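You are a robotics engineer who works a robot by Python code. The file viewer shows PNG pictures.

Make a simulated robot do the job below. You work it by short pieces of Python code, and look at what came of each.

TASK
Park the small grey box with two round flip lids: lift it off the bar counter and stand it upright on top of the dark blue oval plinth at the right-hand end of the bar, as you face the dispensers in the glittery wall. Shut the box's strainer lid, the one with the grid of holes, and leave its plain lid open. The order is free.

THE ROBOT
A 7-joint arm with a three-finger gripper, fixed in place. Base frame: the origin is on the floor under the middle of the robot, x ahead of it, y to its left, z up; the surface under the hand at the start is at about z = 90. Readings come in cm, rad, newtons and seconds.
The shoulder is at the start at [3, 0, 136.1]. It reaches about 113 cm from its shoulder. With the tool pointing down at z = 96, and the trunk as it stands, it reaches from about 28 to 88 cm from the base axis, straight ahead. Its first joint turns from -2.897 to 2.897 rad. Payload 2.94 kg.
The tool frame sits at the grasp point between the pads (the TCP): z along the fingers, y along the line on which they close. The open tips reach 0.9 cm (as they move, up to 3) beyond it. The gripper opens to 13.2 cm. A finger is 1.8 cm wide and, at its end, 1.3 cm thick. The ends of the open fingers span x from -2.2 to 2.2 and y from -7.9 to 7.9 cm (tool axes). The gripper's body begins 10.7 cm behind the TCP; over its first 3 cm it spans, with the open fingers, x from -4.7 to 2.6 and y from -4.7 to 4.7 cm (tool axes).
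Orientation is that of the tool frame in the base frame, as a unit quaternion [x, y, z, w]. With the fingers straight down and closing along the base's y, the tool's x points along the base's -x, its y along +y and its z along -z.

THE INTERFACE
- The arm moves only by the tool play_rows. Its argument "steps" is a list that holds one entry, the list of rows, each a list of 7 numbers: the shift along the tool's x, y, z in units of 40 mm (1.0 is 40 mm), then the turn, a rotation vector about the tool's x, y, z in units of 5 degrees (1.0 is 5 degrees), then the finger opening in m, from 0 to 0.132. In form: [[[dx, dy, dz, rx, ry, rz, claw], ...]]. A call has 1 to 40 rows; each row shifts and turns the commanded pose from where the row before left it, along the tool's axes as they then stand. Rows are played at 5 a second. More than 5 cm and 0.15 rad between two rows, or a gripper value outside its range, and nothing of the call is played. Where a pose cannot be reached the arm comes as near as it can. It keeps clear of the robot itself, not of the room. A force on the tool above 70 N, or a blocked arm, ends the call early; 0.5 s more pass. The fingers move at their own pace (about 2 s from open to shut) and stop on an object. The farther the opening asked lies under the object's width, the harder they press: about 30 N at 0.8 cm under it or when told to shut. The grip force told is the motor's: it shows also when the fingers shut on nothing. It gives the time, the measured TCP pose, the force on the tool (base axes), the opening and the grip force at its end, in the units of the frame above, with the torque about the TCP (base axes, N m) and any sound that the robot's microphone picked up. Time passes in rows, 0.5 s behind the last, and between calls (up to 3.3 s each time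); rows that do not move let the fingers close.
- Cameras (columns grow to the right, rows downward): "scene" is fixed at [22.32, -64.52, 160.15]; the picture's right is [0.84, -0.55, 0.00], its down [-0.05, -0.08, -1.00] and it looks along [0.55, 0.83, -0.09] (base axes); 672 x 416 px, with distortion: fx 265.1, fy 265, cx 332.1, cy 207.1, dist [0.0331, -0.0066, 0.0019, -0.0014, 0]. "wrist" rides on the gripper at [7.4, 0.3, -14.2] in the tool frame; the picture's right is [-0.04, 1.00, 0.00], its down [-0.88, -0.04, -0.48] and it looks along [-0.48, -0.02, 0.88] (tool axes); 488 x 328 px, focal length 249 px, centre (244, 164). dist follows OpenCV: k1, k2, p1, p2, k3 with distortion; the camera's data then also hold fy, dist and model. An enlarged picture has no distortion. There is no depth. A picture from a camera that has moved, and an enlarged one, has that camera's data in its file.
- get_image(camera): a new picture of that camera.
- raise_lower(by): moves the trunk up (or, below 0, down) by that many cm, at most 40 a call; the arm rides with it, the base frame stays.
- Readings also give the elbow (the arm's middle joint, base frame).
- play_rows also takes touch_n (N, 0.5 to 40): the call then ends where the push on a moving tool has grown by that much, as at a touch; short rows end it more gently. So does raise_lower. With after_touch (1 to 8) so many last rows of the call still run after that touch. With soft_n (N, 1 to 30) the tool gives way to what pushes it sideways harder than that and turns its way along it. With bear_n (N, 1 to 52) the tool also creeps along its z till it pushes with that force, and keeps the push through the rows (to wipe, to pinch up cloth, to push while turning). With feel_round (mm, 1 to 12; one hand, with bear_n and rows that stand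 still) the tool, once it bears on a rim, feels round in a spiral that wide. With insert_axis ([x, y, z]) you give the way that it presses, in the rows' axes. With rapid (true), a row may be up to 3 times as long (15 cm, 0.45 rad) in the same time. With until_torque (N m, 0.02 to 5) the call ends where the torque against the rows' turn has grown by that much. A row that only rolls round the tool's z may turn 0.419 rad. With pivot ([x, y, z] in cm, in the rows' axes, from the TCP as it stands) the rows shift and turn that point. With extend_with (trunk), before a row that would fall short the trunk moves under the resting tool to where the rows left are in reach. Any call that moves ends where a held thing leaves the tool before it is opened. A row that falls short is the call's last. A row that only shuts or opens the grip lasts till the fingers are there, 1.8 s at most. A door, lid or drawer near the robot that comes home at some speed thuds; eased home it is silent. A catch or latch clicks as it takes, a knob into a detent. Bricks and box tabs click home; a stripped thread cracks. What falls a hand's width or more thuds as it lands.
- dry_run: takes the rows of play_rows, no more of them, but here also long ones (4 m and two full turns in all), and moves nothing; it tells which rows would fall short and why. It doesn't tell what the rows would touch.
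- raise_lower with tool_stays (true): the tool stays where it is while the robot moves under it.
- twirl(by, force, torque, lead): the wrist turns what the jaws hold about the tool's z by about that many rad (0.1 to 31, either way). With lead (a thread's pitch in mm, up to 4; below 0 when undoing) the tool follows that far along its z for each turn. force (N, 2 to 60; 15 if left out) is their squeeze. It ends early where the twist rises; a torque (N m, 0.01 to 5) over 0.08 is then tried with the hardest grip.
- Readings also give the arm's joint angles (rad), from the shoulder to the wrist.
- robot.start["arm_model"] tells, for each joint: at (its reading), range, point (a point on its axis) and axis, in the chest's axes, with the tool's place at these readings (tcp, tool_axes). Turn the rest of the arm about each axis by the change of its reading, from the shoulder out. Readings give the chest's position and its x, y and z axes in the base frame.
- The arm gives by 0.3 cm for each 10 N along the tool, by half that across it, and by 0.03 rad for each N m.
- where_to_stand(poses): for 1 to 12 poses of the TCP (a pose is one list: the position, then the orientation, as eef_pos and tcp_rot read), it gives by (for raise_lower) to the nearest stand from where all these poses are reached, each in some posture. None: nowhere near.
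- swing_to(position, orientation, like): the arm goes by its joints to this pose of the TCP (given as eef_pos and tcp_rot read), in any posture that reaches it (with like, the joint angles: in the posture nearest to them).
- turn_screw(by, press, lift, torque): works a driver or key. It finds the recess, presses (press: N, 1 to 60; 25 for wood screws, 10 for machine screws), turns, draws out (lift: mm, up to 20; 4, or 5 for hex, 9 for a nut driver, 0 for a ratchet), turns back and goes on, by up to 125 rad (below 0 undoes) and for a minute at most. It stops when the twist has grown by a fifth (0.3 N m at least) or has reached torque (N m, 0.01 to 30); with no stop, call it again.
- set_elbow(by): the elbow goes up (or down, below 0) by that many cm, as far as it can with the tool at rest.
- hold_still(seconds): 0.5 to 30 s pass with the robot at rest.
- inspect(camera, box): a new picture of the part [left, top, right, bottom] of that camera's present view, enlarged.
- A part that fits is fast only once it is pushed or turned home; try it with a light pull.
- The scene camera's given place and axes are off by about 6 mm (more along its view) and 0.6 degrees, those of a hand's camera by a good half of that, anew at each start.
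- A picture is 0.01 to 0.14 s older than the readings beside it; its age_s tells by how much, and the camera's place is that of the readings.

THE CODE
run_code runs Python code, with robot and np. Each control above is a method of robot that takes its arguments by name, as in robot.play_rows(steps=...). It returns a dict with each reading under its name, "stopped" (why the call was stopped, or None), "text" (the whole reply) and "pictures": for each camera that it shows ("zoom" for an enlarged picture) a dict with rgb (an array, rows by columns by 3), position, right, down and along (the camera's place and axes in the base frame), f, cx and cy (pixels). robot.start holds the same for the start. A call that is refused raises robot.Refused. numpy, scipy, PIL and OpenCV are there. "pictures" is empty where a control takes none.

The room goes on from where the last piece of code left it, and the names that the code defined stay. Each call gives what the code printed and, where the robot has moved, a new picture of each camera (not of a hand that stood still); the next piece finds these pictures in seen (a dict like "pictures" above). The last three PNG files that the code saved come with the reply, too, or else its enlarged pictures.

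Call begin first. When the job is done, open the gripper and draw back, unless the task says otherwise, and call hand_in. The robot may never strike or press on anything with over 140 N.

Request:
begin()

```text
The code runs in /workdir/runs/start0.
time_s: 0.0
eef_pos: [55.09, 21.12, 137.32]
tcp_rot: [0.0, 1.0, -0.001, -0.001]
contact_force: [0.0, 0.0, 0.2]
torque: [0.04, 0.01, 0.03]
gripper_width: 13.23
grasp_force: 0.1
joint angles: [-0.384, 0.218, 0.117, 1.663, 0.0, 1.14, 0.384]
elbow: [18.06, 5.87, 177.77]
trunk travel left (down, up): [-42.5, 11.5]
chest position: [0.54, 0.21, 136.12]
chest axes: [[1.0, -0.0002, -0.0041], [0.0002, 1.0, -0.0024], [0.0041, 0.0024, 1.0]]
at 0 s; pictures: scene, wrist
```

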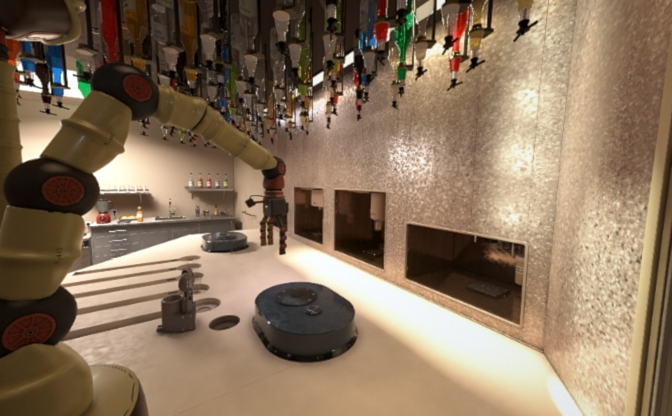

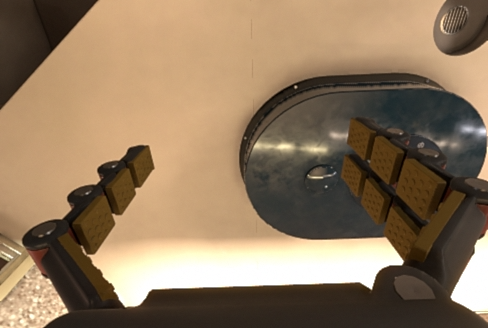

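```python
print(robot.start.keys())
for k,v in robot.start.items():
    if k!='pictures': print(k, v)
for c,p in robot.start['pictures'].items():
    print(c,{k:(v if k!='rgb' else v.shape) for k,v in p.items()})
r=robot.inspect(camera='scene',box=[140,245,252,345])
r=robot.inspect(camera='scene',box=[60,180,400,400])
```

```text
dict_keys(['stopped', 'text', 'time_s', 'eef_pos', 'tcp_rot', 'contact_force', 'torque', 'gripper_width', 'grasp_force', 'joint angles', 'elbow', 'trunk travel left (down, up)', 'chest position', 'chest axes', 'pictures', 'arm_model'])
stopped None
text time_s: 0.0
eef_pos: [55.09, 21.12, 137.32]
tcp_rot: [0.0, 1.0, -0.001, -0.001]
contact_force: [0.0, 0.0, 0.2]
torque: [0.04, 0.01, 0.03]
gripper_width: 13.23
grasp_force: 0.1
joint angles: [-0.384, 0.218, 0.117, 1.663, 0.0, 1.14, 0.384]
elbow: [18.06, 5.87, 177.77]
trunk travel left (down, up): [-42.5, 11.5]
chest position: [0.54, 0.21, 136.12]
chest axes: [[1.0, -0.0002, -0.0041], [0.0002, 1.0, -0.0024], [0.0041, 0.0024, 1.0]]
time_s 0.0
eef_pos [55.09, 21.12, 137.32]
tcp_rot [0.0, 1.0, -0.001, -0.001]
contact_force [0.0, 0.0, 0.2]
torque [0.04, 0.01, 0.03]
gripper_width 13.23
grasp_force 0.1
joint angles [-0.384, 0.218, 0.117, 1.663, 0.0, 1.14, 0.384]
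elbow [18.06, 5.87, 177.77]
trunk travel left (down, up) [-42.5, 11.5]
chest position [0.54, 0.21, 136.12]
chest axes [[1.0, -0.0002, -0.0041], [0.0002, 1.0, -0.0024], [0.0041, 0.0024, 1.0]]
arm_model {'at': [-0.38345, 0.21852, 0.11624, 1.66382, 0.00017, 1.13987, 0.38362], 'range': [[-2.86234, 2.86234], [-1.46608, 2.05949], [-0.45379, 1.65806], [0.03491, 2.56563], [-2.86234, 2.86234], [-2.00713, 2.00713], [-3.00197, 3.00197]], 'point': [[2.52, -0.29, -17.68], [2.44, -0.33, 0.12], [6.85, 1.43, 21.97], [17.22, 5.6, 41.77], [29.97, 10.74, 40.14], [53.71, 20.33, 28.62], [53.76, 20.36, 21.62]], 'axis': [[0.0041, 0.0024, -1.0], [-0.3742, 0.9274, 0.0007], [-0.3742, 0.9274, 0.0007], [-0.3742, 0.9274, 0.0007], [0.8455, 0.3415, -0.4105], [-0.3741, 0.9274, 0.0009], [0.0071, 0.0038, -1.0]], 'slides': [False, False, False, False, False, False, False], 'tcp': [53.9, 20.43, 1.82], 'tool_axes': [[-1.0, 0.0003, -0.0071], [0.0002, 1.0, 0.0038], [0.0071, 0.0038, -1.0]]}
scene {'position': array([ 22.32, -64.52, 160.15]), 'right': array([ 0.8361, -0.5486,  0.    ]), 'down': array([-0.0503, -0.0766, -0.9958]), 'along': array([ 0.5463,  0.8326, -0.0916]), 'f': 265.1, 'cx': 332.1, 'cy': 207.1, 'fy': 265.0, 'dist': array([ 0.0331, -0.0066,  0.0019, -0.0014,  0.    ]), 'model': 'radial', 'age_s': 0.03, 'rgb': (416, 672, 3)}
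wrist {'position': array([ 47.7 ,  21.38, 151.35]), 'right': array([ 4.40e-02,  9.99e-01, -8.00e-04]), 'down': array([ 0.8792, -0.0383,  0.4749]), 'along': array([ 0.4744, -0.0215, -0.8801]), 'f': 248.8, 'cx': 244.0, 'cy': 164.0, 'age_s': 0.041, 'rgb': (328, 488, 3)}
at 0 s; pictures: 002_zoom.png, 003_zoom.png
```

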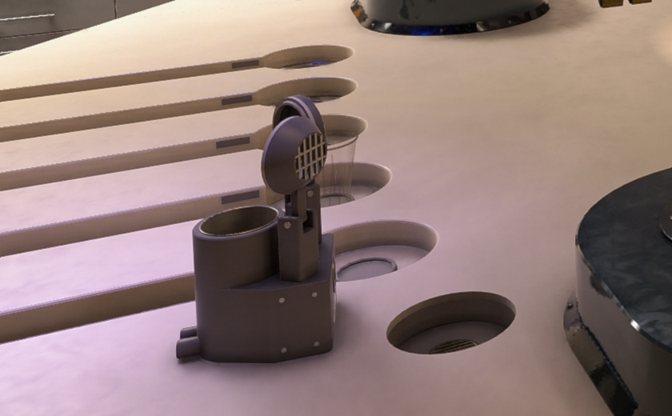

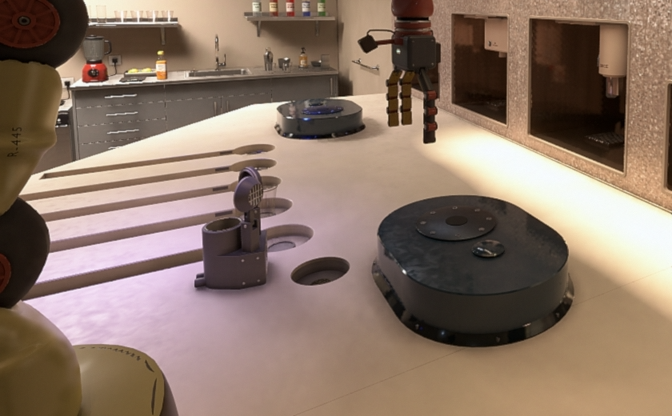

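```python
import cv2
from scipy.spatial.transform import Rotation as R
from PIL import Image
np.set_printoptions(precision=3,suppress=True)
S={'last':robot.start}
def ray(p,u,v):
    f=p['f']; fy=p.get('fy',f)
    if 'dist' in p and p['dist'] is not None:
        K=np.array([[f,0,p['cx']],[0,fy,p['cy']],[0,0,1]])
        x,y=cv2.undistortPoints(np.array([[[u,v]]],float),K,np.array(p['dist']))[0,0]
    else: x,y=(u-p['cx'])/f,(v-p['cy'])/fy
    d=np.array(p['along'])+x*np.array(p['right'])+y*np.array(p['down'])
    return np.array(p['position'],float),d/np.linalg.norm(d)
def onz(p,u,v,z):
    o,d=ray(p,u,v); return o+d*(z-o[2])/d[2]
def proj(p,X):
    X=np.atleast_2d(X)-np.array(p['position'])
    c=np.stack([X@p['right'],X@p['down'],X@p['along']],1)
    x,y=c[:,0]/c[:,2],c[:,1]/c[:,2]
    if 'dist' in p and p['dist'] is not None:
        k1,k2,p1,p2,k3=p['dist']; r2=x*x+y*y; s=1+k1*r2+k2*r2*r2+k3*r2**3
        x,y=x*s+2*p1*x*y+p2*(r2+2*x*x), y*s+p1*(r2+2*y*y)+2*p2*x*y
    return np.stack([p['cx']+p['f']*x,p['cy']+p.get('fy',p['f'])*y],1)
def tri(*obs):
    A=np.zeros((3,3));b=np.zeros(3);rs=[]
    for p,u,v in obs:
        o,d=ray(p,u,v);M=np.eye(3)-np.outer(d,d);A+=M;b+=M@o;rs.append((o,M))
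    X=np.linalg.solve(A,b)
    return X,[round(float(np.linalg.norm(M@(X-o))),2) for o,M in rs]
sc0=robot.start['pictures']['scene']; w0=robot.start['pictures']['wrist']
z1=robot.inspect(camera='scene',box=[140,245,252,345])['pictures']['zoom']
print({k:(v if k!='rgb' else v.shape) for k,v in z1.items()})
for n,(u,v) in dict(a=(333,351),b=(285,362),c=(200,355),d=(180,361),hole=(451,322),h2=(375,250)).items():
    print(n,onz(z1,u,v,90))
for u,v in [(252,325),(300,362),(357,335)]: print(onz(sc0,u,v,90))
print(onz(sc0,225,250,90))
print(tri((sc0,312,311),(w0,321,178)))
print(tri((z1,311,157),(w0,454,18)))
z2=robot.inspect(camera='scene',box=[0,0,400,200])
```

```text
{'position': array([ 22.32, -64.52, 160.15]), 'right': array([ 0.836, -0.549,  0.   ]), 'down': array([-0.05 , -0.077, -0.996]), 'along': array([ 0.546,  0.833, -0.092]), 'f': 1114.2, 'cx': 897.7, 'cy': -155.5, 'age_s': 0.03, 'rgb': (416, 672, 3)}
a [35.168 74.139 90.   ]
b [30.317 74.575 90.   ]
c [22.281 81.584 90.   ]
d [20.344 81.364 90.   ]
hole [47.97  73.479 90.   ]
h2 [43.296 99.585 90.   ]
[58.74  63.097 90.   ]
[66.363 25.481 90.   ]
[96.537 27.545 90.   ]
[ 79.07 225.91  90.  ]
(array([ 78.67 ,  37.875, 102.045]), [0.07, 0.07])
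(array([ 39.513,  43.672, 122.672]), [8.16, 8.16])
at 0 s; pictures: 004_zoom.png, 005_zoom.png
```

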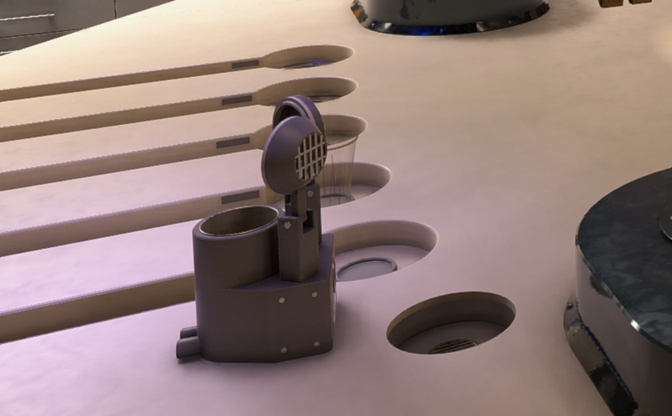

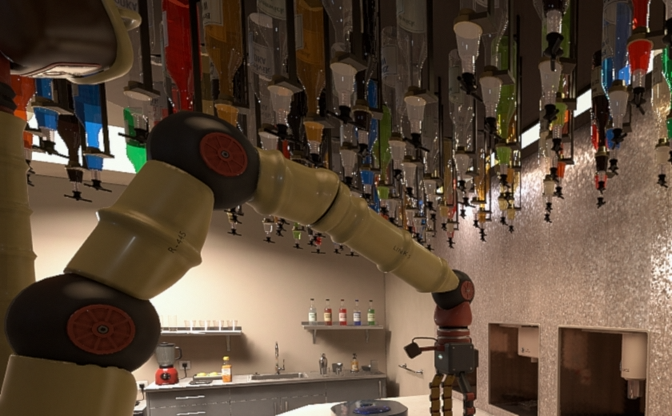

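```python
def upd(r):
    if 'eef_pos' in r: S['last']=r
    return r
def pose():
    r=S['last']; return np.array(r['eef_pos'],float),R.from_quat(r['tcp_rot'])
S['claw']=0.132
def mkrows(wps,claw=None,step=2.5,astep=0.08,start=None):
    p,q=start if start is not None else pose()
    claw=S['claw'] if claw is None else claw
    rows=[]
    for P,Q in wps:
        P=np.array(P,float); Q=q if Q is None else Q
        rv=(q.inv()*Q).as_rotvec()
        n=max(1,int(np.ceil(max(np.linalg.norm(P-p)/step,np.linalg.norm(rv)/astep))))
        dp=(P-p)/n; dq=R.from_rotvec(rv/n)
        for i in range(n):
            rows.append(list(q.inv().apply(dp)/4)+list(np.degrees(rv/n)/5)+[claw])
            q=q*dq
        p=P
    return [[float(x) for x in r] for r in rows]
def rep(r):
    print('t',r['time_s'],'pos',r['eef_pos'],'rot',r['tcp_rot'],'F',r['contact_force'],'T',r['torque'],'w',r['gripper_width'],'g',r['grasp_force'],'stop',r['stopped'])
    print('   j',r['joint angles'],'elbow',r['elbow'],'trunk',r['trunk travel left (down, up)'], [l for l in r['text'].split('\n') if 'sound' in l or 'heard' in l or 'short' in l])
def go(wps,claw=None,step=2.5,astep=0.08,**kw):
    rows=mkrows(wps,claw,step,astep)
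    if claw is not None: S['claw']=claw
    for i in range(0,len(rows),40):
        r=upd(robot.play_rows(steps=[rows[i:i+40]],**kw))
        if r['stopped']: break
    rep(r); return r
def dry(wps,start=None,step=4.5,astep=0.14):
    rows=mkrows(wps,None,step,astep,start)
    if len(rows)>40: rows=mkrows(wps,None,step*3,astep*3,start)
    print(robot.dry_run(steps=[rows])['text'])
def down(yaw,pitch=0,roll=0):
    # yaw: heading (deg) of tool -x ; pitch>0 swings fingers toward that heading
    return R.from_euler('z',yaw,degrees=True)*R.from_euler('y',-pitch,degrees=True)*R.from_euler('x',roll,degrees=True)*R.from_quat([0,1,0,0])
print(down(0,30).as_matrix())
dry([((30,45,135),down(60)),((22,54,130),down(75))])
```

```text
[[-0.866  0.     0.5  ]
 [ 0.     1.     0.   ]
 [-0.5    0.    -0.866]]
every row is in reach
at 0 s; pictures: scene, wrist
```

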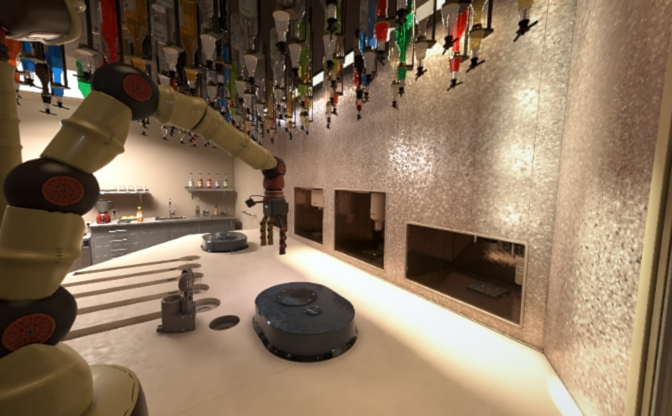

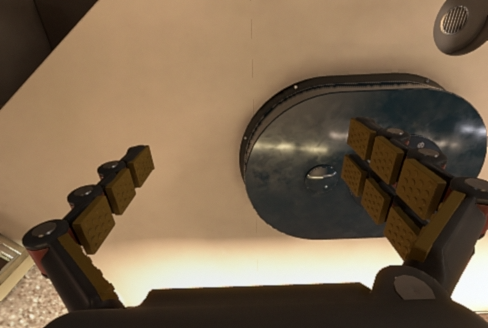

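```python
r=go([((42,48,136),down(45)),((24,66,134),down(72))])
```

```text
t 5.2 pos [23.89, 65.87, 134.09] rot [-0.587, 0.809, 0.0, 0.002] F [0.1, -0.3, -0.6] T [0.02, -0.01, 0.03] w 13.23 g 0.0 stop None
   j [-1.264, 0.527, 0.094, 1.288, -0.003, 1.223, 0.01] elbow [11.32, 26.62, 170.95] trunk [-42.5, 11.5] []
at 5 s; pictures: scene, wrist
```

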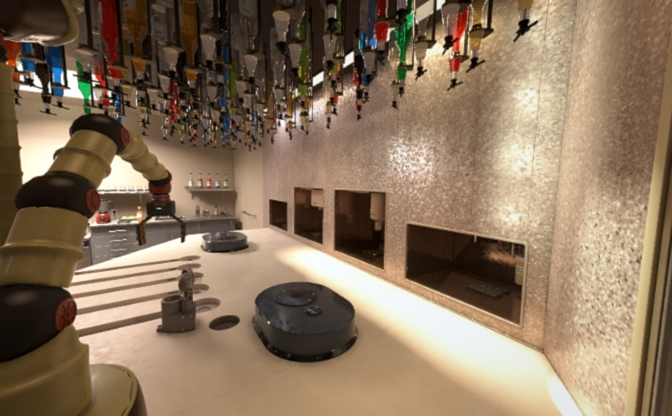

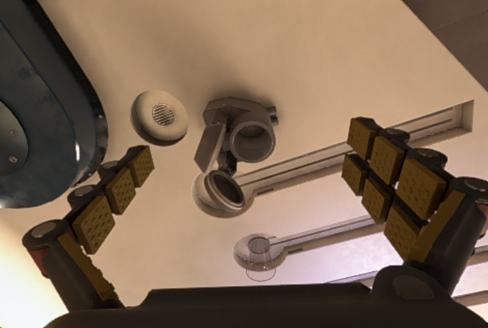

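```python
wA=seen['wrist']
zA=robot.inspect(camera='wrist',box=[170,85,300,225])['pictures']['zoom']
print({k:(v if k!='rgb' else v.shape) for k,v in zA.items()})
z1b=robot.inspect(camera='scene',box=[150,262,206,338])['pictures']['zoom']
print({k:(v if k!='rgb' else v.shape) for k,v in z1b.items()})
def save(p,name,s=2,gam=1.0,crop=None):
    im=p['rgb'] if isinstance(p,dict) else p
    im=(255*(im/255.)**gam).astype(np.uint8)
    if crop is not None: im=im[crop[1]:crop[3],crop[0]:crop[2]]
    Image.fromarray(cv2.resize(im,None,fx=s,fy=s,interpolation=cv2.INTER_CUBIC)).save(name)
save(zA,'a.png',2,0.7); save(z1b,'b.png',2,0.7)
```

```text
{'position': array([ 21.28,  58.9 , 148.26]), 'right': array([-0.936,  0.351, -0.003]), 'down': array([0.307, 0.824, 0.477]), 'along': array([ 0.17 ,  0.446, -0.879]), 'f': 582.9, 'cx': 265.1, 'cy': 185.1, 'age_s': 0.053, 'rgb': (328, 488, 3)}
{'position': array([ 22.32, -64.52, 160.15]), 'right': array([ 0.836, -0.549,  0.   ]), 'down': array([-0.05 , -0.077, -0.996]), 'along': array([ 0.546,  0.833, -0.092]), 'f': 1473.0, 'cx': 1176.5, 'cy': -298.4, 'age_s': 0.042, 'rgb': (416, 672, 3)}
at 5 s; pictures: a.png, b.png
```

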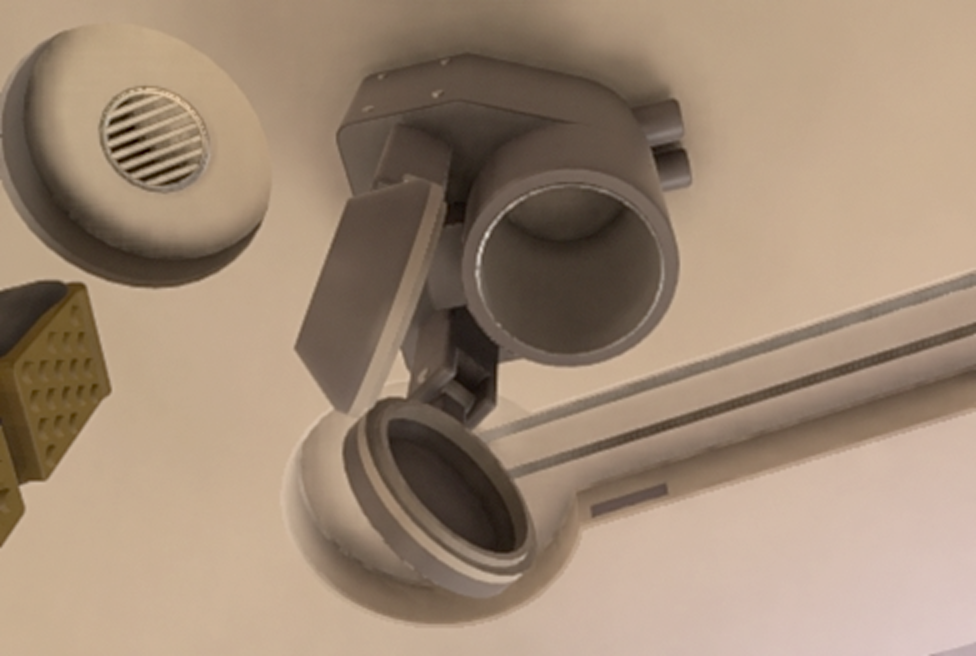

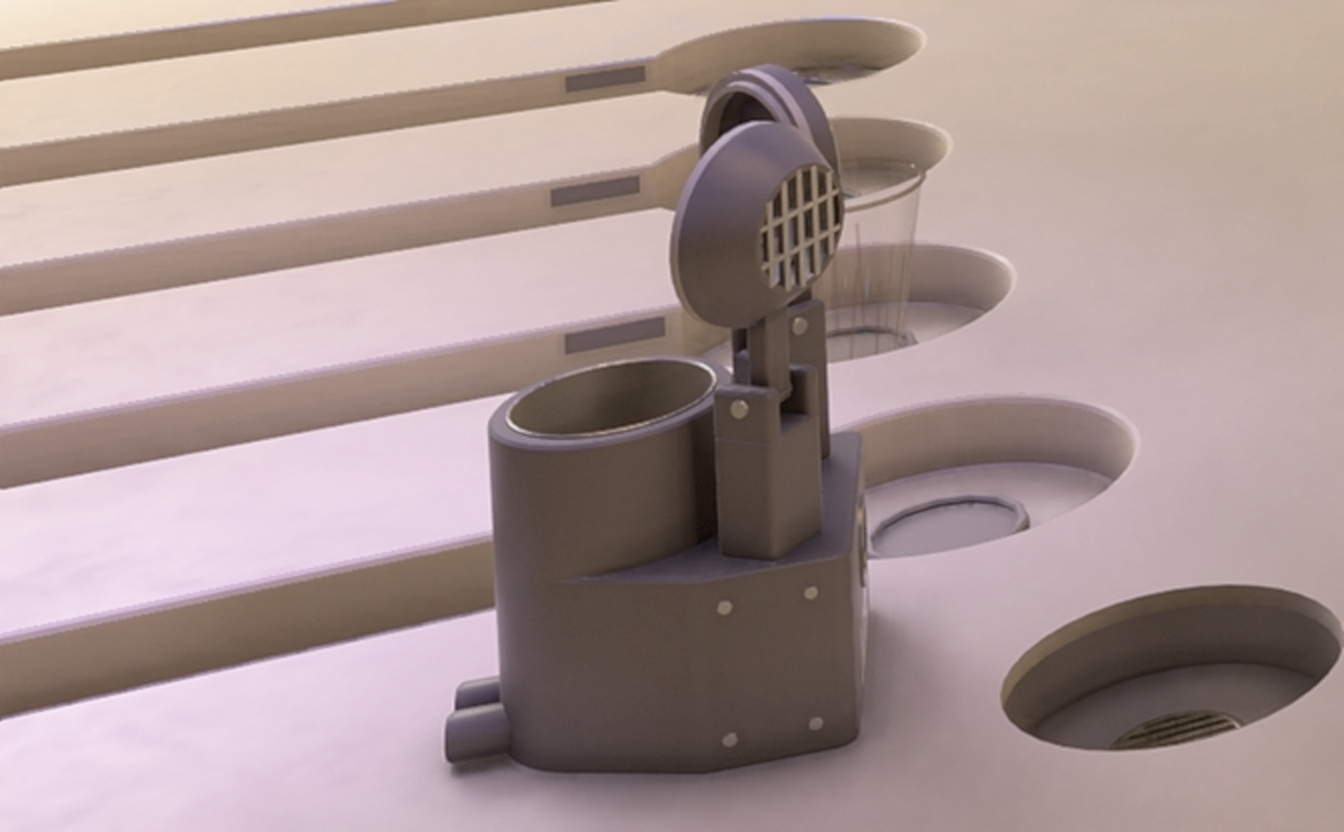

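```python
def t2(*obs): return tri(*[(p,u/2,v/2) for p,u,v in obs])
print('cup',t2((zA,570,270),(z1b,612,398)))
print('screw1',t2((zA,437,94),(z1b,725,607)))
print('screw2',t2((zA,368,108),(z1b,811,593)))
print('screw3',t2((zA,446,62),(z1b,729,740)))
print('screw4',t2((zA,381,75),(z1b,816,723)))
print('pin plain',t2((zA,420,375),(z1b,799,326)))
print('drain',t2((zA,155,138),(z1b,1180,735)))
dry([((29,80,134),down(72))])
r=go([((29,80,134),down(72))])
wB=r['pictures']['wrist']
```

```text
cup (array([ 26.511,  76.321, 106.841]), [0.19, 0.19])
screw1 (array([29.917, 69.846, 99.474]), [0.16, 0.16])
screw2 (array([32.98 , 69.404, 99.363]), [0.21, 0.21])
screw3 (array([29.873, 69.886, 93.746]), [0.09, 0.09])
screw4 (array([33.002, 69.388, 93.726]), [0.13, 0.13])
pin plain (array([ 33.663,  78.24 , 107.589]), [0.31, 0.31])
drain (array([46.971, 69.283, 88.626]), [0.49, 0.49])
would fall short: row 4 (row 4: the arm is stretched; short by 1.1 cm and 0.0 rad; the last pose is in reach with the trunk moved by 5.0 cm; with extend_with the robot looks for a place from which the rows are in reach)
t 8.0 pos [28.65, 79.86, 133.65] rot [-0.587, 0.809, -0.002, -0.007] F [0.1, 0.1, -2.9] T [-0.13, -0.02, 0.0] w 13.16 g 0.1 stop None
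   j [-1.257, 1.243, -0.178, 0.349, 0.003, 1.733, 0.002] elbow [16.19, 40.6, 150.9] trunk [-42.5, 11.5] ['out of reach, approached as far as the arm can: row 7 (row 7: the arm is stretched; short by 1.0 cm and 0.0 rad)']
Traceback (most recent call last):
  File "code6", line 12, in <module>
    wB=r['pictures']['wrist']
       ~~~~~~~~~~~~~^^^^^^^^^
KeyError: 'wrist'
at 8 s; pictures: scene, wrist
```

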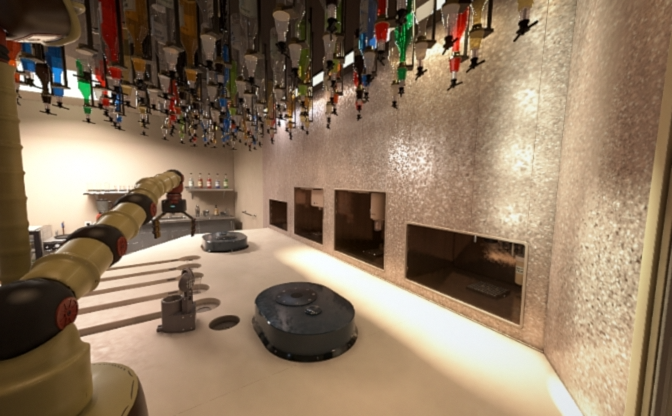

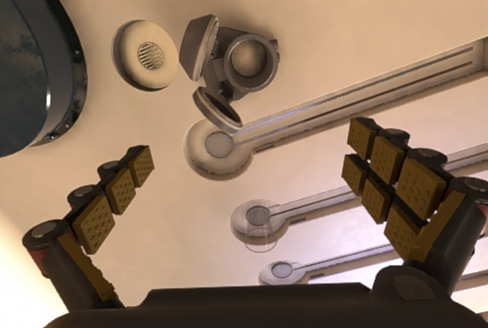

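```python
wB=seen['wrist']
zB=robot.inspect(camera='wrist',box=[160,0,300,140])['pictures']['zoom']
print({k:(v if k!='rgb' else v.shape) for k,v in zB.items()})
save(zB,'a.png',3,0.7)
```

```text
{'position': array([ 26.35,  72.96, 148.04]), 'right': array([-0.936,  0.351,  0.004]), 'down': array([0.313, 0.829, 0.463]), 'along': array([ 0.16 ,  0.435, -0.886]), 'f': 582.9, 'cx': 276.8, 'cy': 384.2, 'age_s': 0.043, 'rgb': (328, 488, 3)}
at 8 s; pictures: a.png
```

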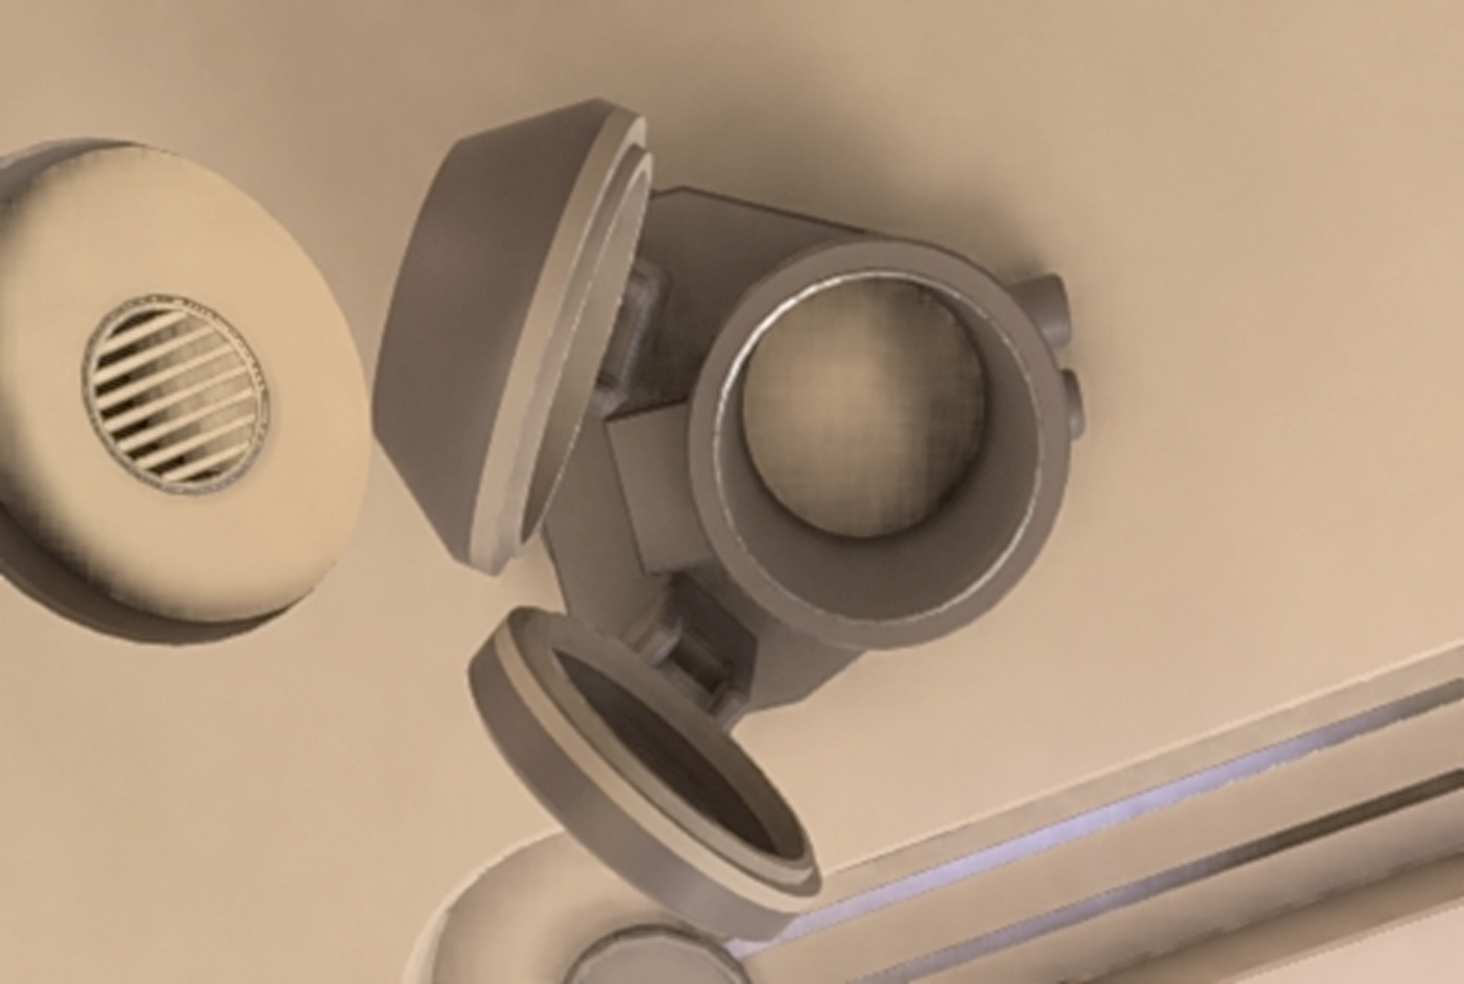

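```python
from scipy.optimize import least_squares
def fitcircle(obs,x0):
    # horizontal circle: obs list of (p,[(u,v)...])
    def f(x):
        e=[]
        for p,pts in obs:
            for u,v in pts:
                P=onz(p,u,v,x[2]); e.append(np.hypot(P[0]-x[0],P[1]-x[1])-x[3])
        return e
    s=least_squares(f,x0); return s.x,np.abs(s.fun).max()
inA=np.array([(570,184),(663,265),(572,352),(477,272),(503,212),(640,210),(635,328),(500,325)])/2
inB=np.array([(875,272),(1045,450),(885,623),(717,440),(765,318),(995,325),(1000,570),(765,570)])/3
print(fitcircle([(zA,inA),(zB,inB)],[26,76,107,3.5]))
outB=np.array([(880,237),(1070,450),(885,649),(689,440),(1020,590)])/3
P=np.array([onz(zB,u,v,106.8) for u,v in outB]); print(P)
print('drain',tri((zA,155/2,138/2),(zB,176/3,393/3),(w0,454,18)))
def plan(p,z,x0,x1,y0,y1,s=30,gam=0.7,grid=2):
    xs=np.arange(x0,x1,1/s); ys=np.arange(y1,y0,-1/s)
    X,Y=np.meshgrid(xs,ys); uv=proj(p,np.stack([X.ravel(),Y.ravel(),np.full(X.size,z)],1)).astype(np.float32)
    im=cv2.remap(p['rgb'],uv[:,0].reshape(X.shape),uv[:,1].reshape(X.shape),cv2.INTER_CUBIC)
    im=(255*(im/255.)**gam).astype(np.uint8).copy()
    for x in range(int(np.ceil(x0/grid))*grid,int(x1),grid):
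        u=int((x-x0)*s); cv2.putText(im,str(x),(u,12),0,0.4,(0,0,255))
        for y in range(int(np.ceil(y0/grid))*grid,int(y1),grid):
            v=int((y1-y)*s); cv2.circle(im,(u,v),1,(0,255,0),-1); cv2.putText(im,str(y),(0,v),0,0.4,(0,0,255))
    return im
Image.fromarray(plan(zB,106.8,16,44,62,90)).save('a.png')
```

```text
(array([ 26.682,  77.657, 103.786,   3.852]), np.float64(0.09993592398592188))
[[ 25.214  73.34  106.8  ]
 [ 22.708  78.717 106.8  ]
 [ 27.97   81.325 106.8  ]
 [ 30.474  75.579 106.8  ]
 [ 24.644  81.167 106.8  ]]
drain (array([47.692, 69.651, 85.376]), [0.17, 0.16, 0.31])
at 8 s; pictures: a.png
```

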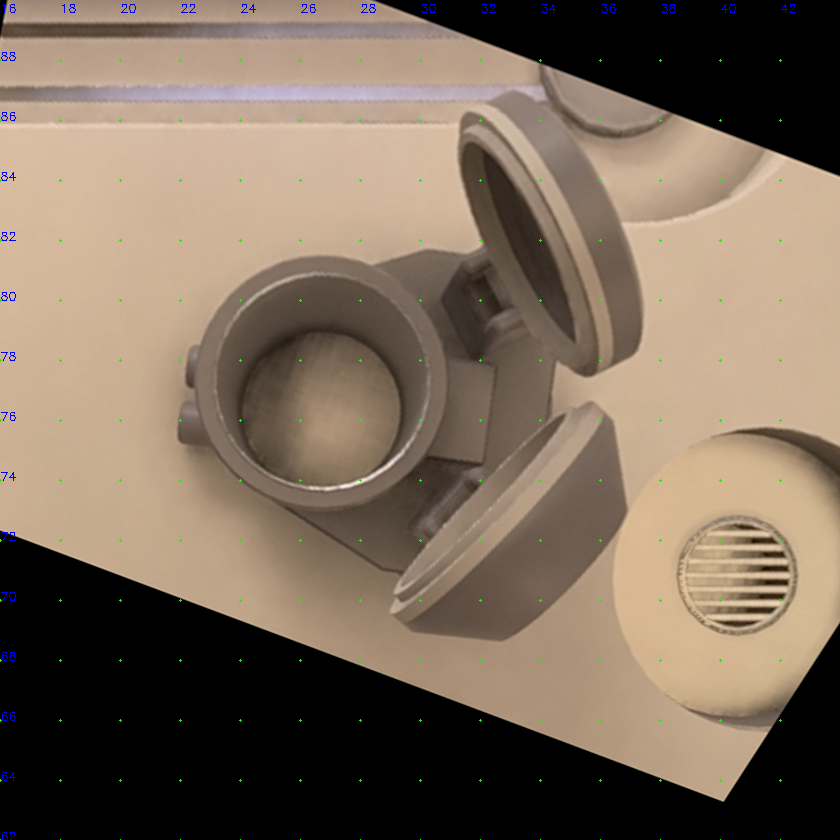

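```python
def snap(cam='wrist'):
    return robot.get_image(camera=cam)['pictures'][cam]
def zoomat(X,half,cam='wrist',p=None):
    p=p or snap(cam); u,v=proj(p,X)[0]; H,W=p['rgb'].shape[:2]
    hw=half*W/H
    b=[int(max(0,u-hw)),int(max(0,v-half)),int(min(W,u+hw)),int(min(H,v+half))]
    return p,robot.inspect(camera=cam,box=b)['pictures']['zoom']
dry([((24,66,134),down(72)),((38,58,128),down(90))])
r=go([((24,66,134),down(72)),((38,60,128),down(100))])
wC,zC=zoomat([30,76,104],75)
save(zC,'a.png',3,0.7)
```

```text
every row is in reach
t 12.0 pos [38.05, 59.48, 128.02] rot [0.766, -0.643, -0.003, -0.005] F [0.6, -0.3, -1.1] T [-0.01, 0.02, 0.0] w 13.21 g 0.1 stop None
   j [-1.037, 0.538, 0.15, 1.34, 0.003, 1.096, -0.71] elbow [17.8, 24.5, 170.05] trunk [-42.5, 11.5] []
at 12 s; pictures: scene, wrist, a.png
```

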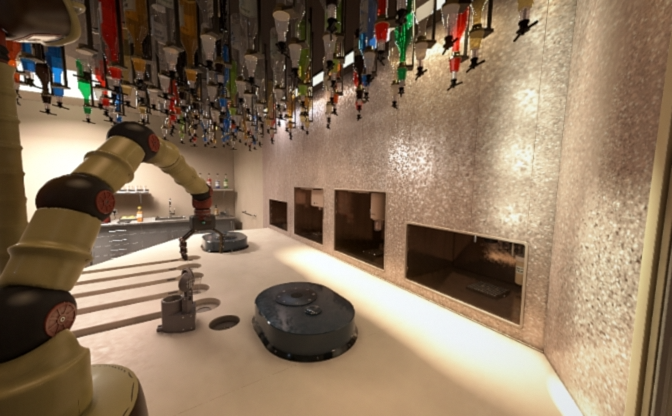

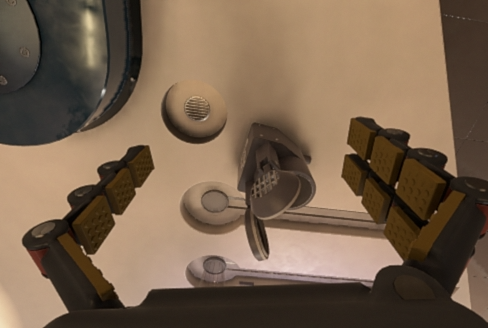

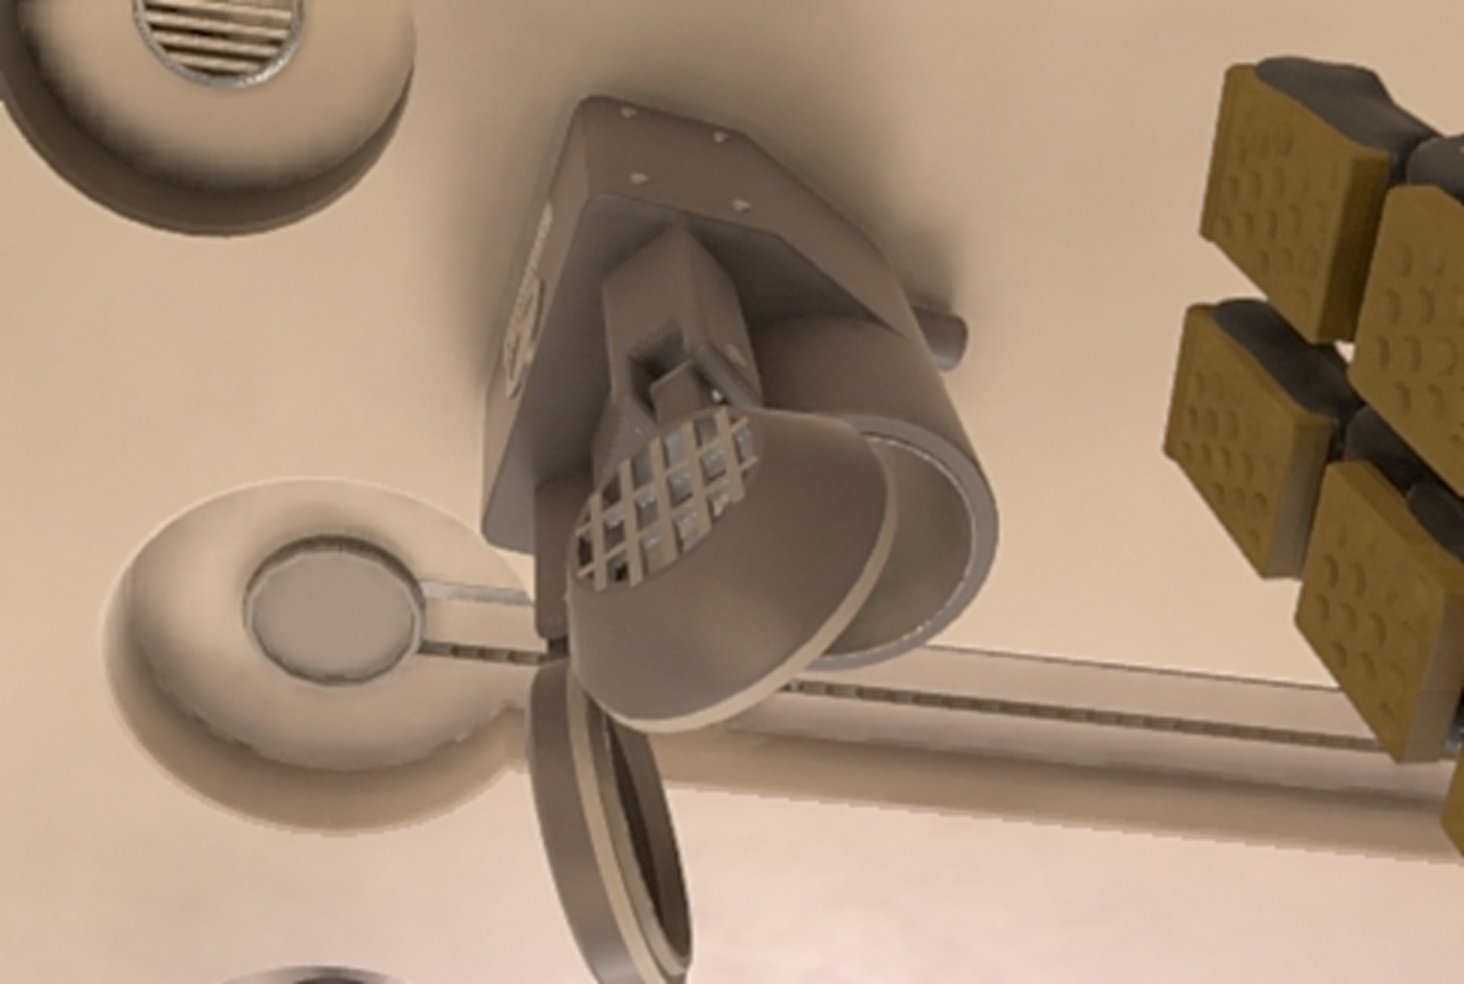

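```python
print('s1',tri((zA,437/2,94/2),(zC,741/3,205/3)))
print('s2',tri((zA,368/2,108/2),(zC,639/3,178/3)))
print('s3',tri((zA,446/2,62/2),(zC,721/3,137/3)))
print('s4',tri((zA,381/2,75/2),(zC,629/3,112/3)))
print('drain',tri((zA,155/2,138/2),(zB,176/3,393/3),(w0,454,18),(wC,197,108)))
inC=np.array([(880,437),(940,462),(975,530),(955,595),(900,638),(840,655)])/3
print(fitcircle([(zA,inA),(zB,inB),(zC,inC)],[26,76,107,3.5]))
print(fitcircle([(zA,inA),(zC,inC)],[26,76,107,3.5]))
dry([((62,38,132),down(30))])
r=go([((50,50,132),down(60)),((64,38,132),down(30))])
wD=snap()
save(wD,'a.png',3,0.7)
```

```text
s1 (array([30.195, 70.389, 96.864]), [0.04, 0.04])
s2 (array([33.358, 69.93 , 96.806]), [0.01, 0.01])
s3 (array([30.188, 70.404, 91.105]), [0.01, 0.01])
s4 (array([33.373, 69.84 , 91.359]), [0.01, 0.01])
drain (array([47.725, 69.685, 85.377]), [0.13, 0.13, 0.35, 0.13])
(array([ 26.679,  77.656, 103.773,   3.854]), np.float64(0.09770193296061036))
(array([ 26.681,  77.611, 103.845,   3.83 ]), np.float64(0.057856069566909696))
every row is in reach
t 16.1 pos [64.0, 37.87, 132.49] rot [-0.258, 0.966, 0.0, 0.002] F [0.4, 0.1, -0.4] T [0.01, -0.02, -0.02] w 13.21 g 0.1 stop None
   j [-0.555, 0.599, 0.101, 1.19, -0.002, 1.241, 0.031] elbow [28.56, 15.7, 169.01] trunk [-42.5, 11.5] []
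at 16 s; pictures: scene, wrist, a.png
```

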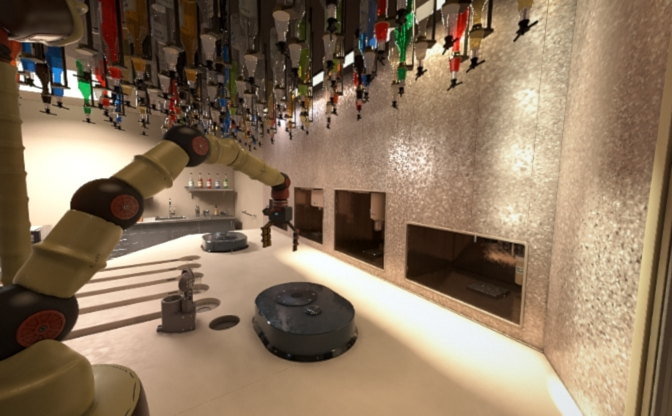

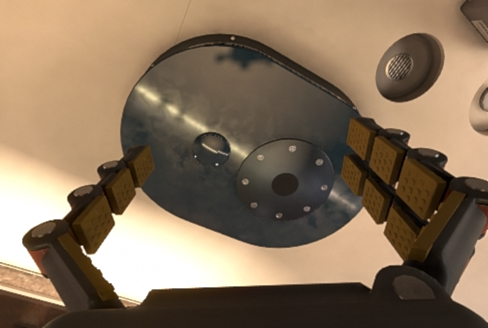

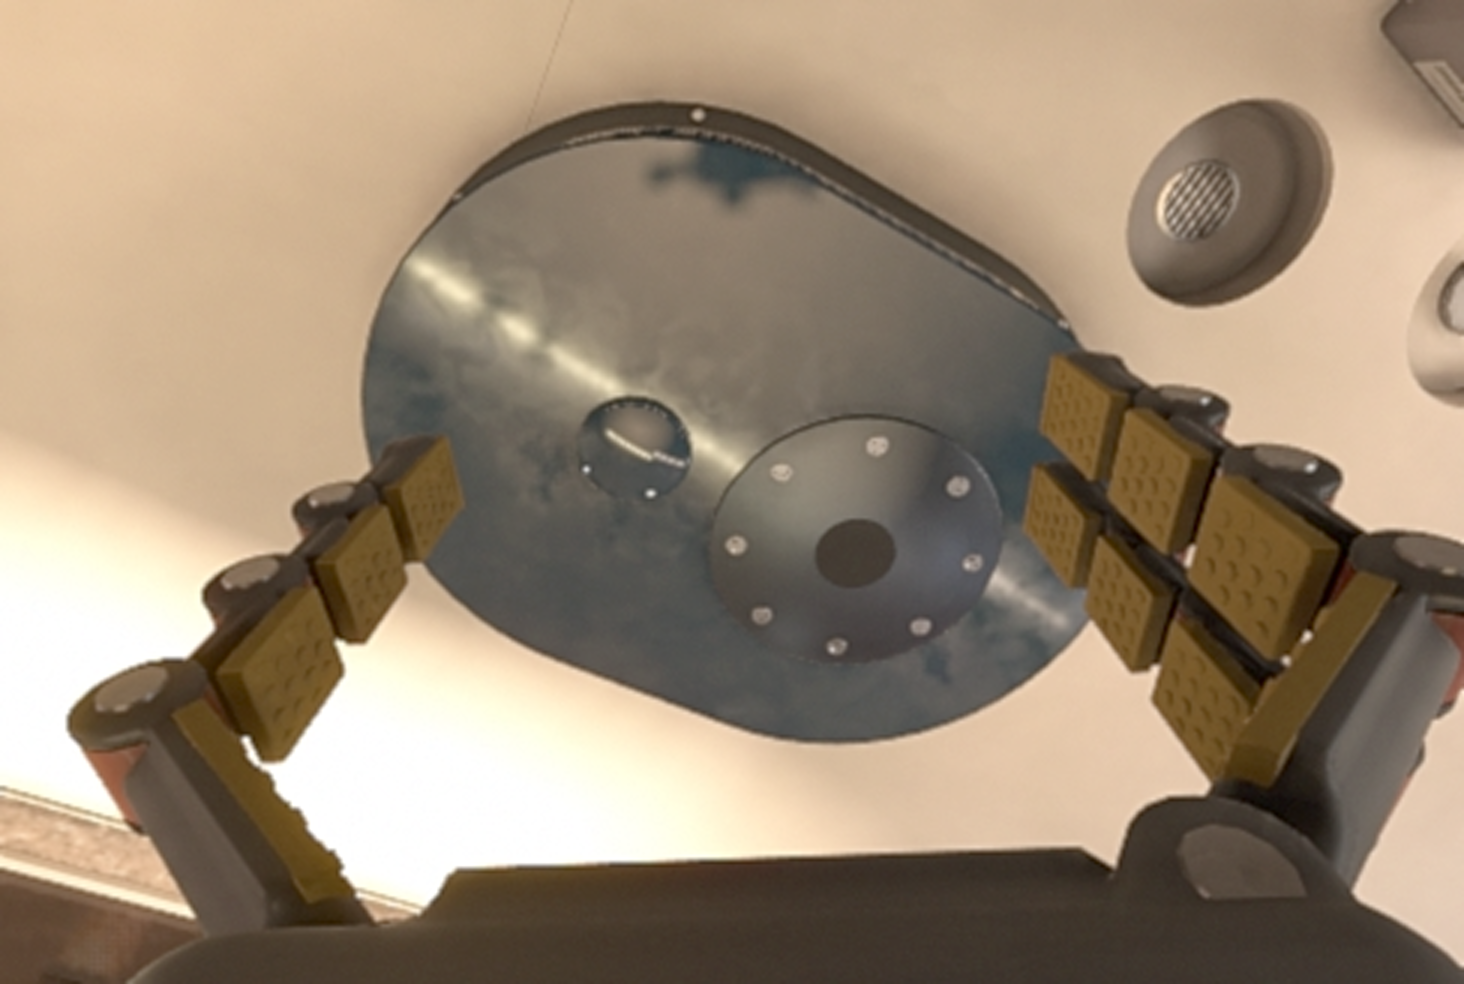

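```python
r=go([((70,22,128),down(60))])
wE=snap()
save(wE,'a.png',3,0.7)
zs=robot.inspect(camera='scene',box=[245,272,365,368])['pictures']['zoom']
save(zs,'b.png',2,0.6)
```

```text
t 18.2 pos [70.18, 22.19, 128.07] rot [-0.501, 0.866, 0.001, 0.0] F [0.5, 0.2, 0.3] T [-0.03, -0.01, -0.01] w 13.21 g 0.1 stop None
   j [-0.318, 0.574, 0.161, 1.26, 0.003, 1.14, -0.733] elbow [31.72, 9.32, 168.46] trunk [-42.5, 11.5] []
at 18 s; pictures: scene, wrist, a.png, b.png
```

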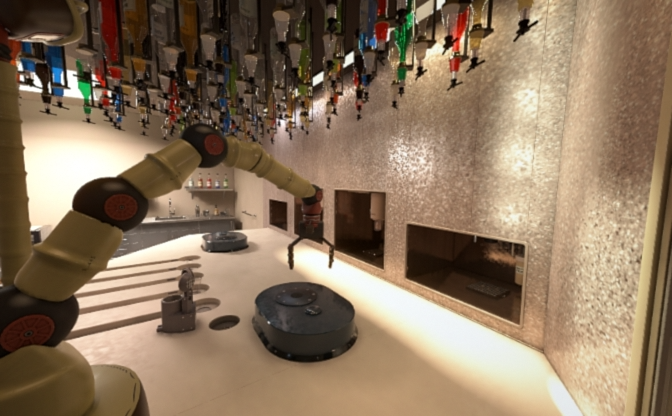

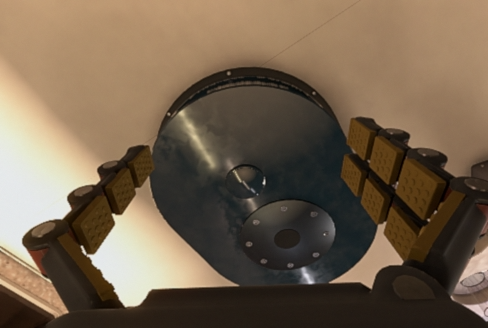

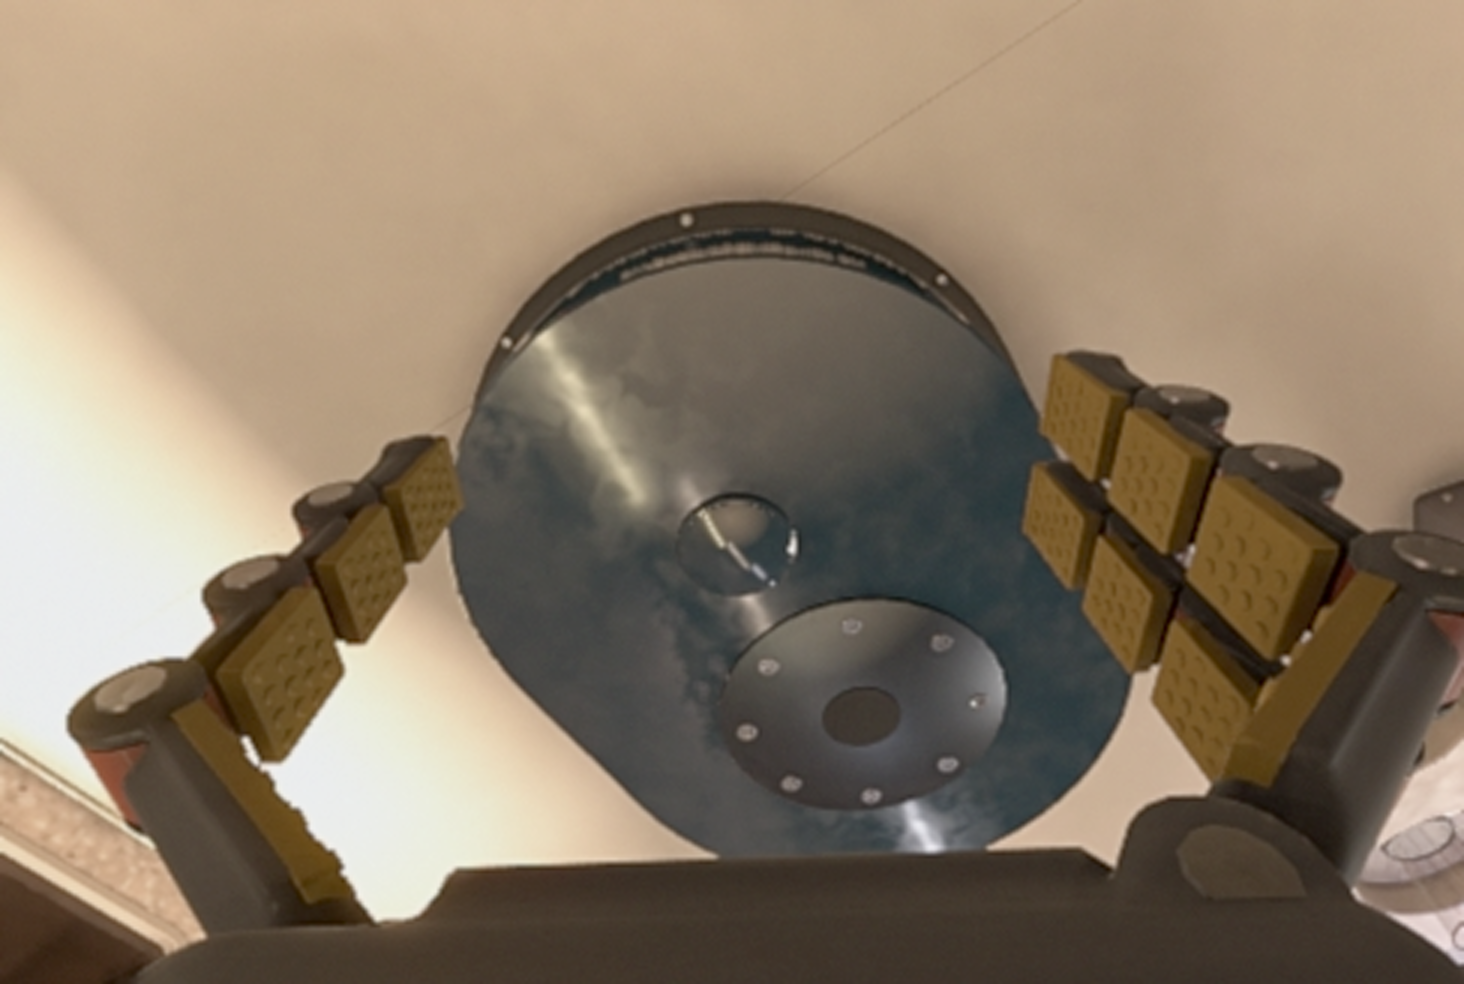

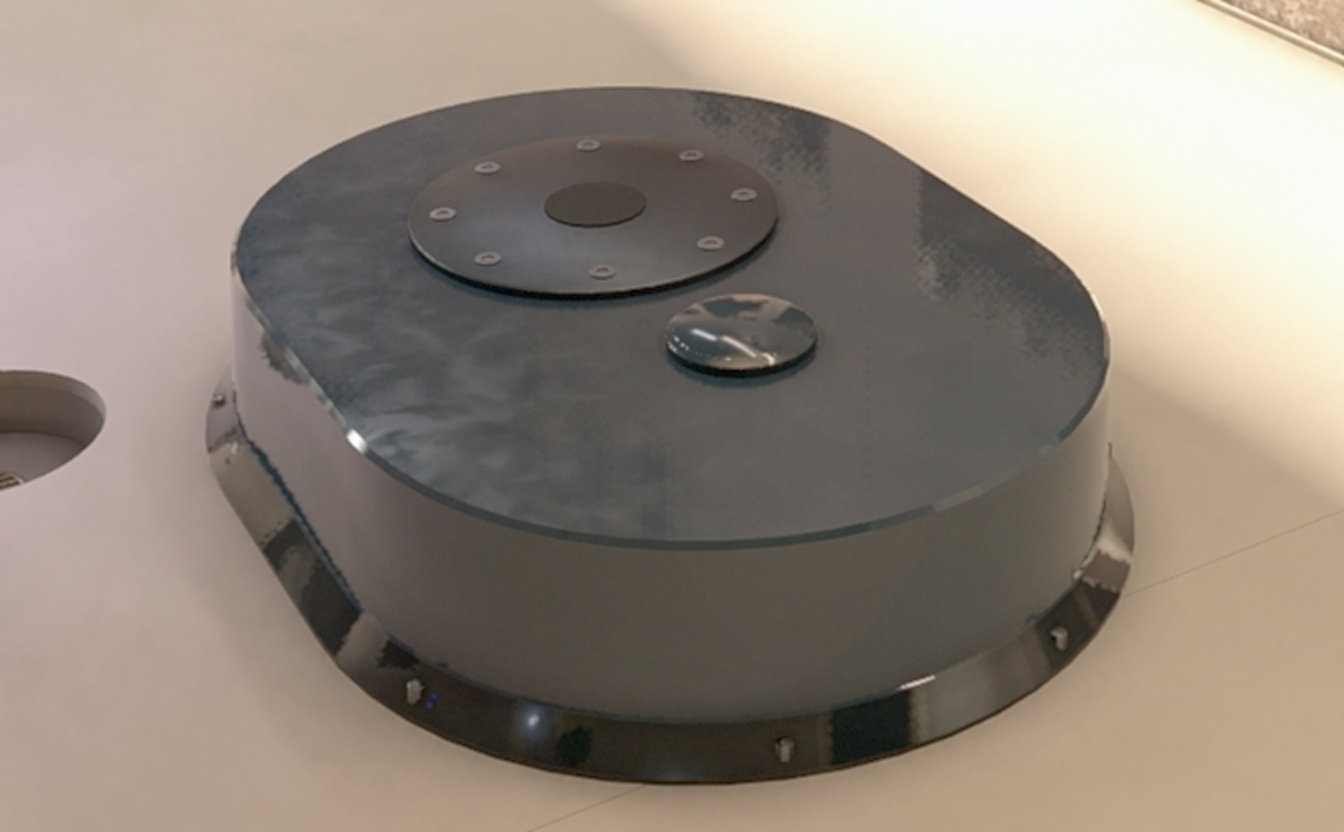

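```python
print('disc c',tri((wD,855/3,553/3),(wE,861/3,716/3)))
print('cap',tri((wD,636/3,447/3),(wE,738/3,545/3),(w0,321,178)))
print('bolt',tri((wD,698/3,115/3),(wE,941/3,279/3)))
eD=np.array([(600,143),(500,180),(410,260),(368,360),(368,440),(480,625)])/3
eE=np.array([(760,258),(640,280),(540,345),(462,450),(452,550),(880,285),(990,350)])/3
print(fitcircle([(wD,eD),(wE,eE)],[77,37,100,18]))
Image.fromarray(np.hstack([plan(wD,100.3,54,100,14,74,s=15,grid=4),plan(wE,100.3,54,100,14,74,s=15,grid=4)])).save('a.png')
```

```text
disc c (array([ 80.011,  56.432, 100.788]), [0.18, 0.18])
cap (array([ 79.854,  38.627, 100.331]), [0.2, 0.15, 0.17])
bolt (array([60.068, 33.193, 90.896]), [0.19, 0.19])
(array([ 80.026,  41.492, 100.496,  20.722]), np.float64(0.39618603432997546))
at 18 s; pictures: a.png
```

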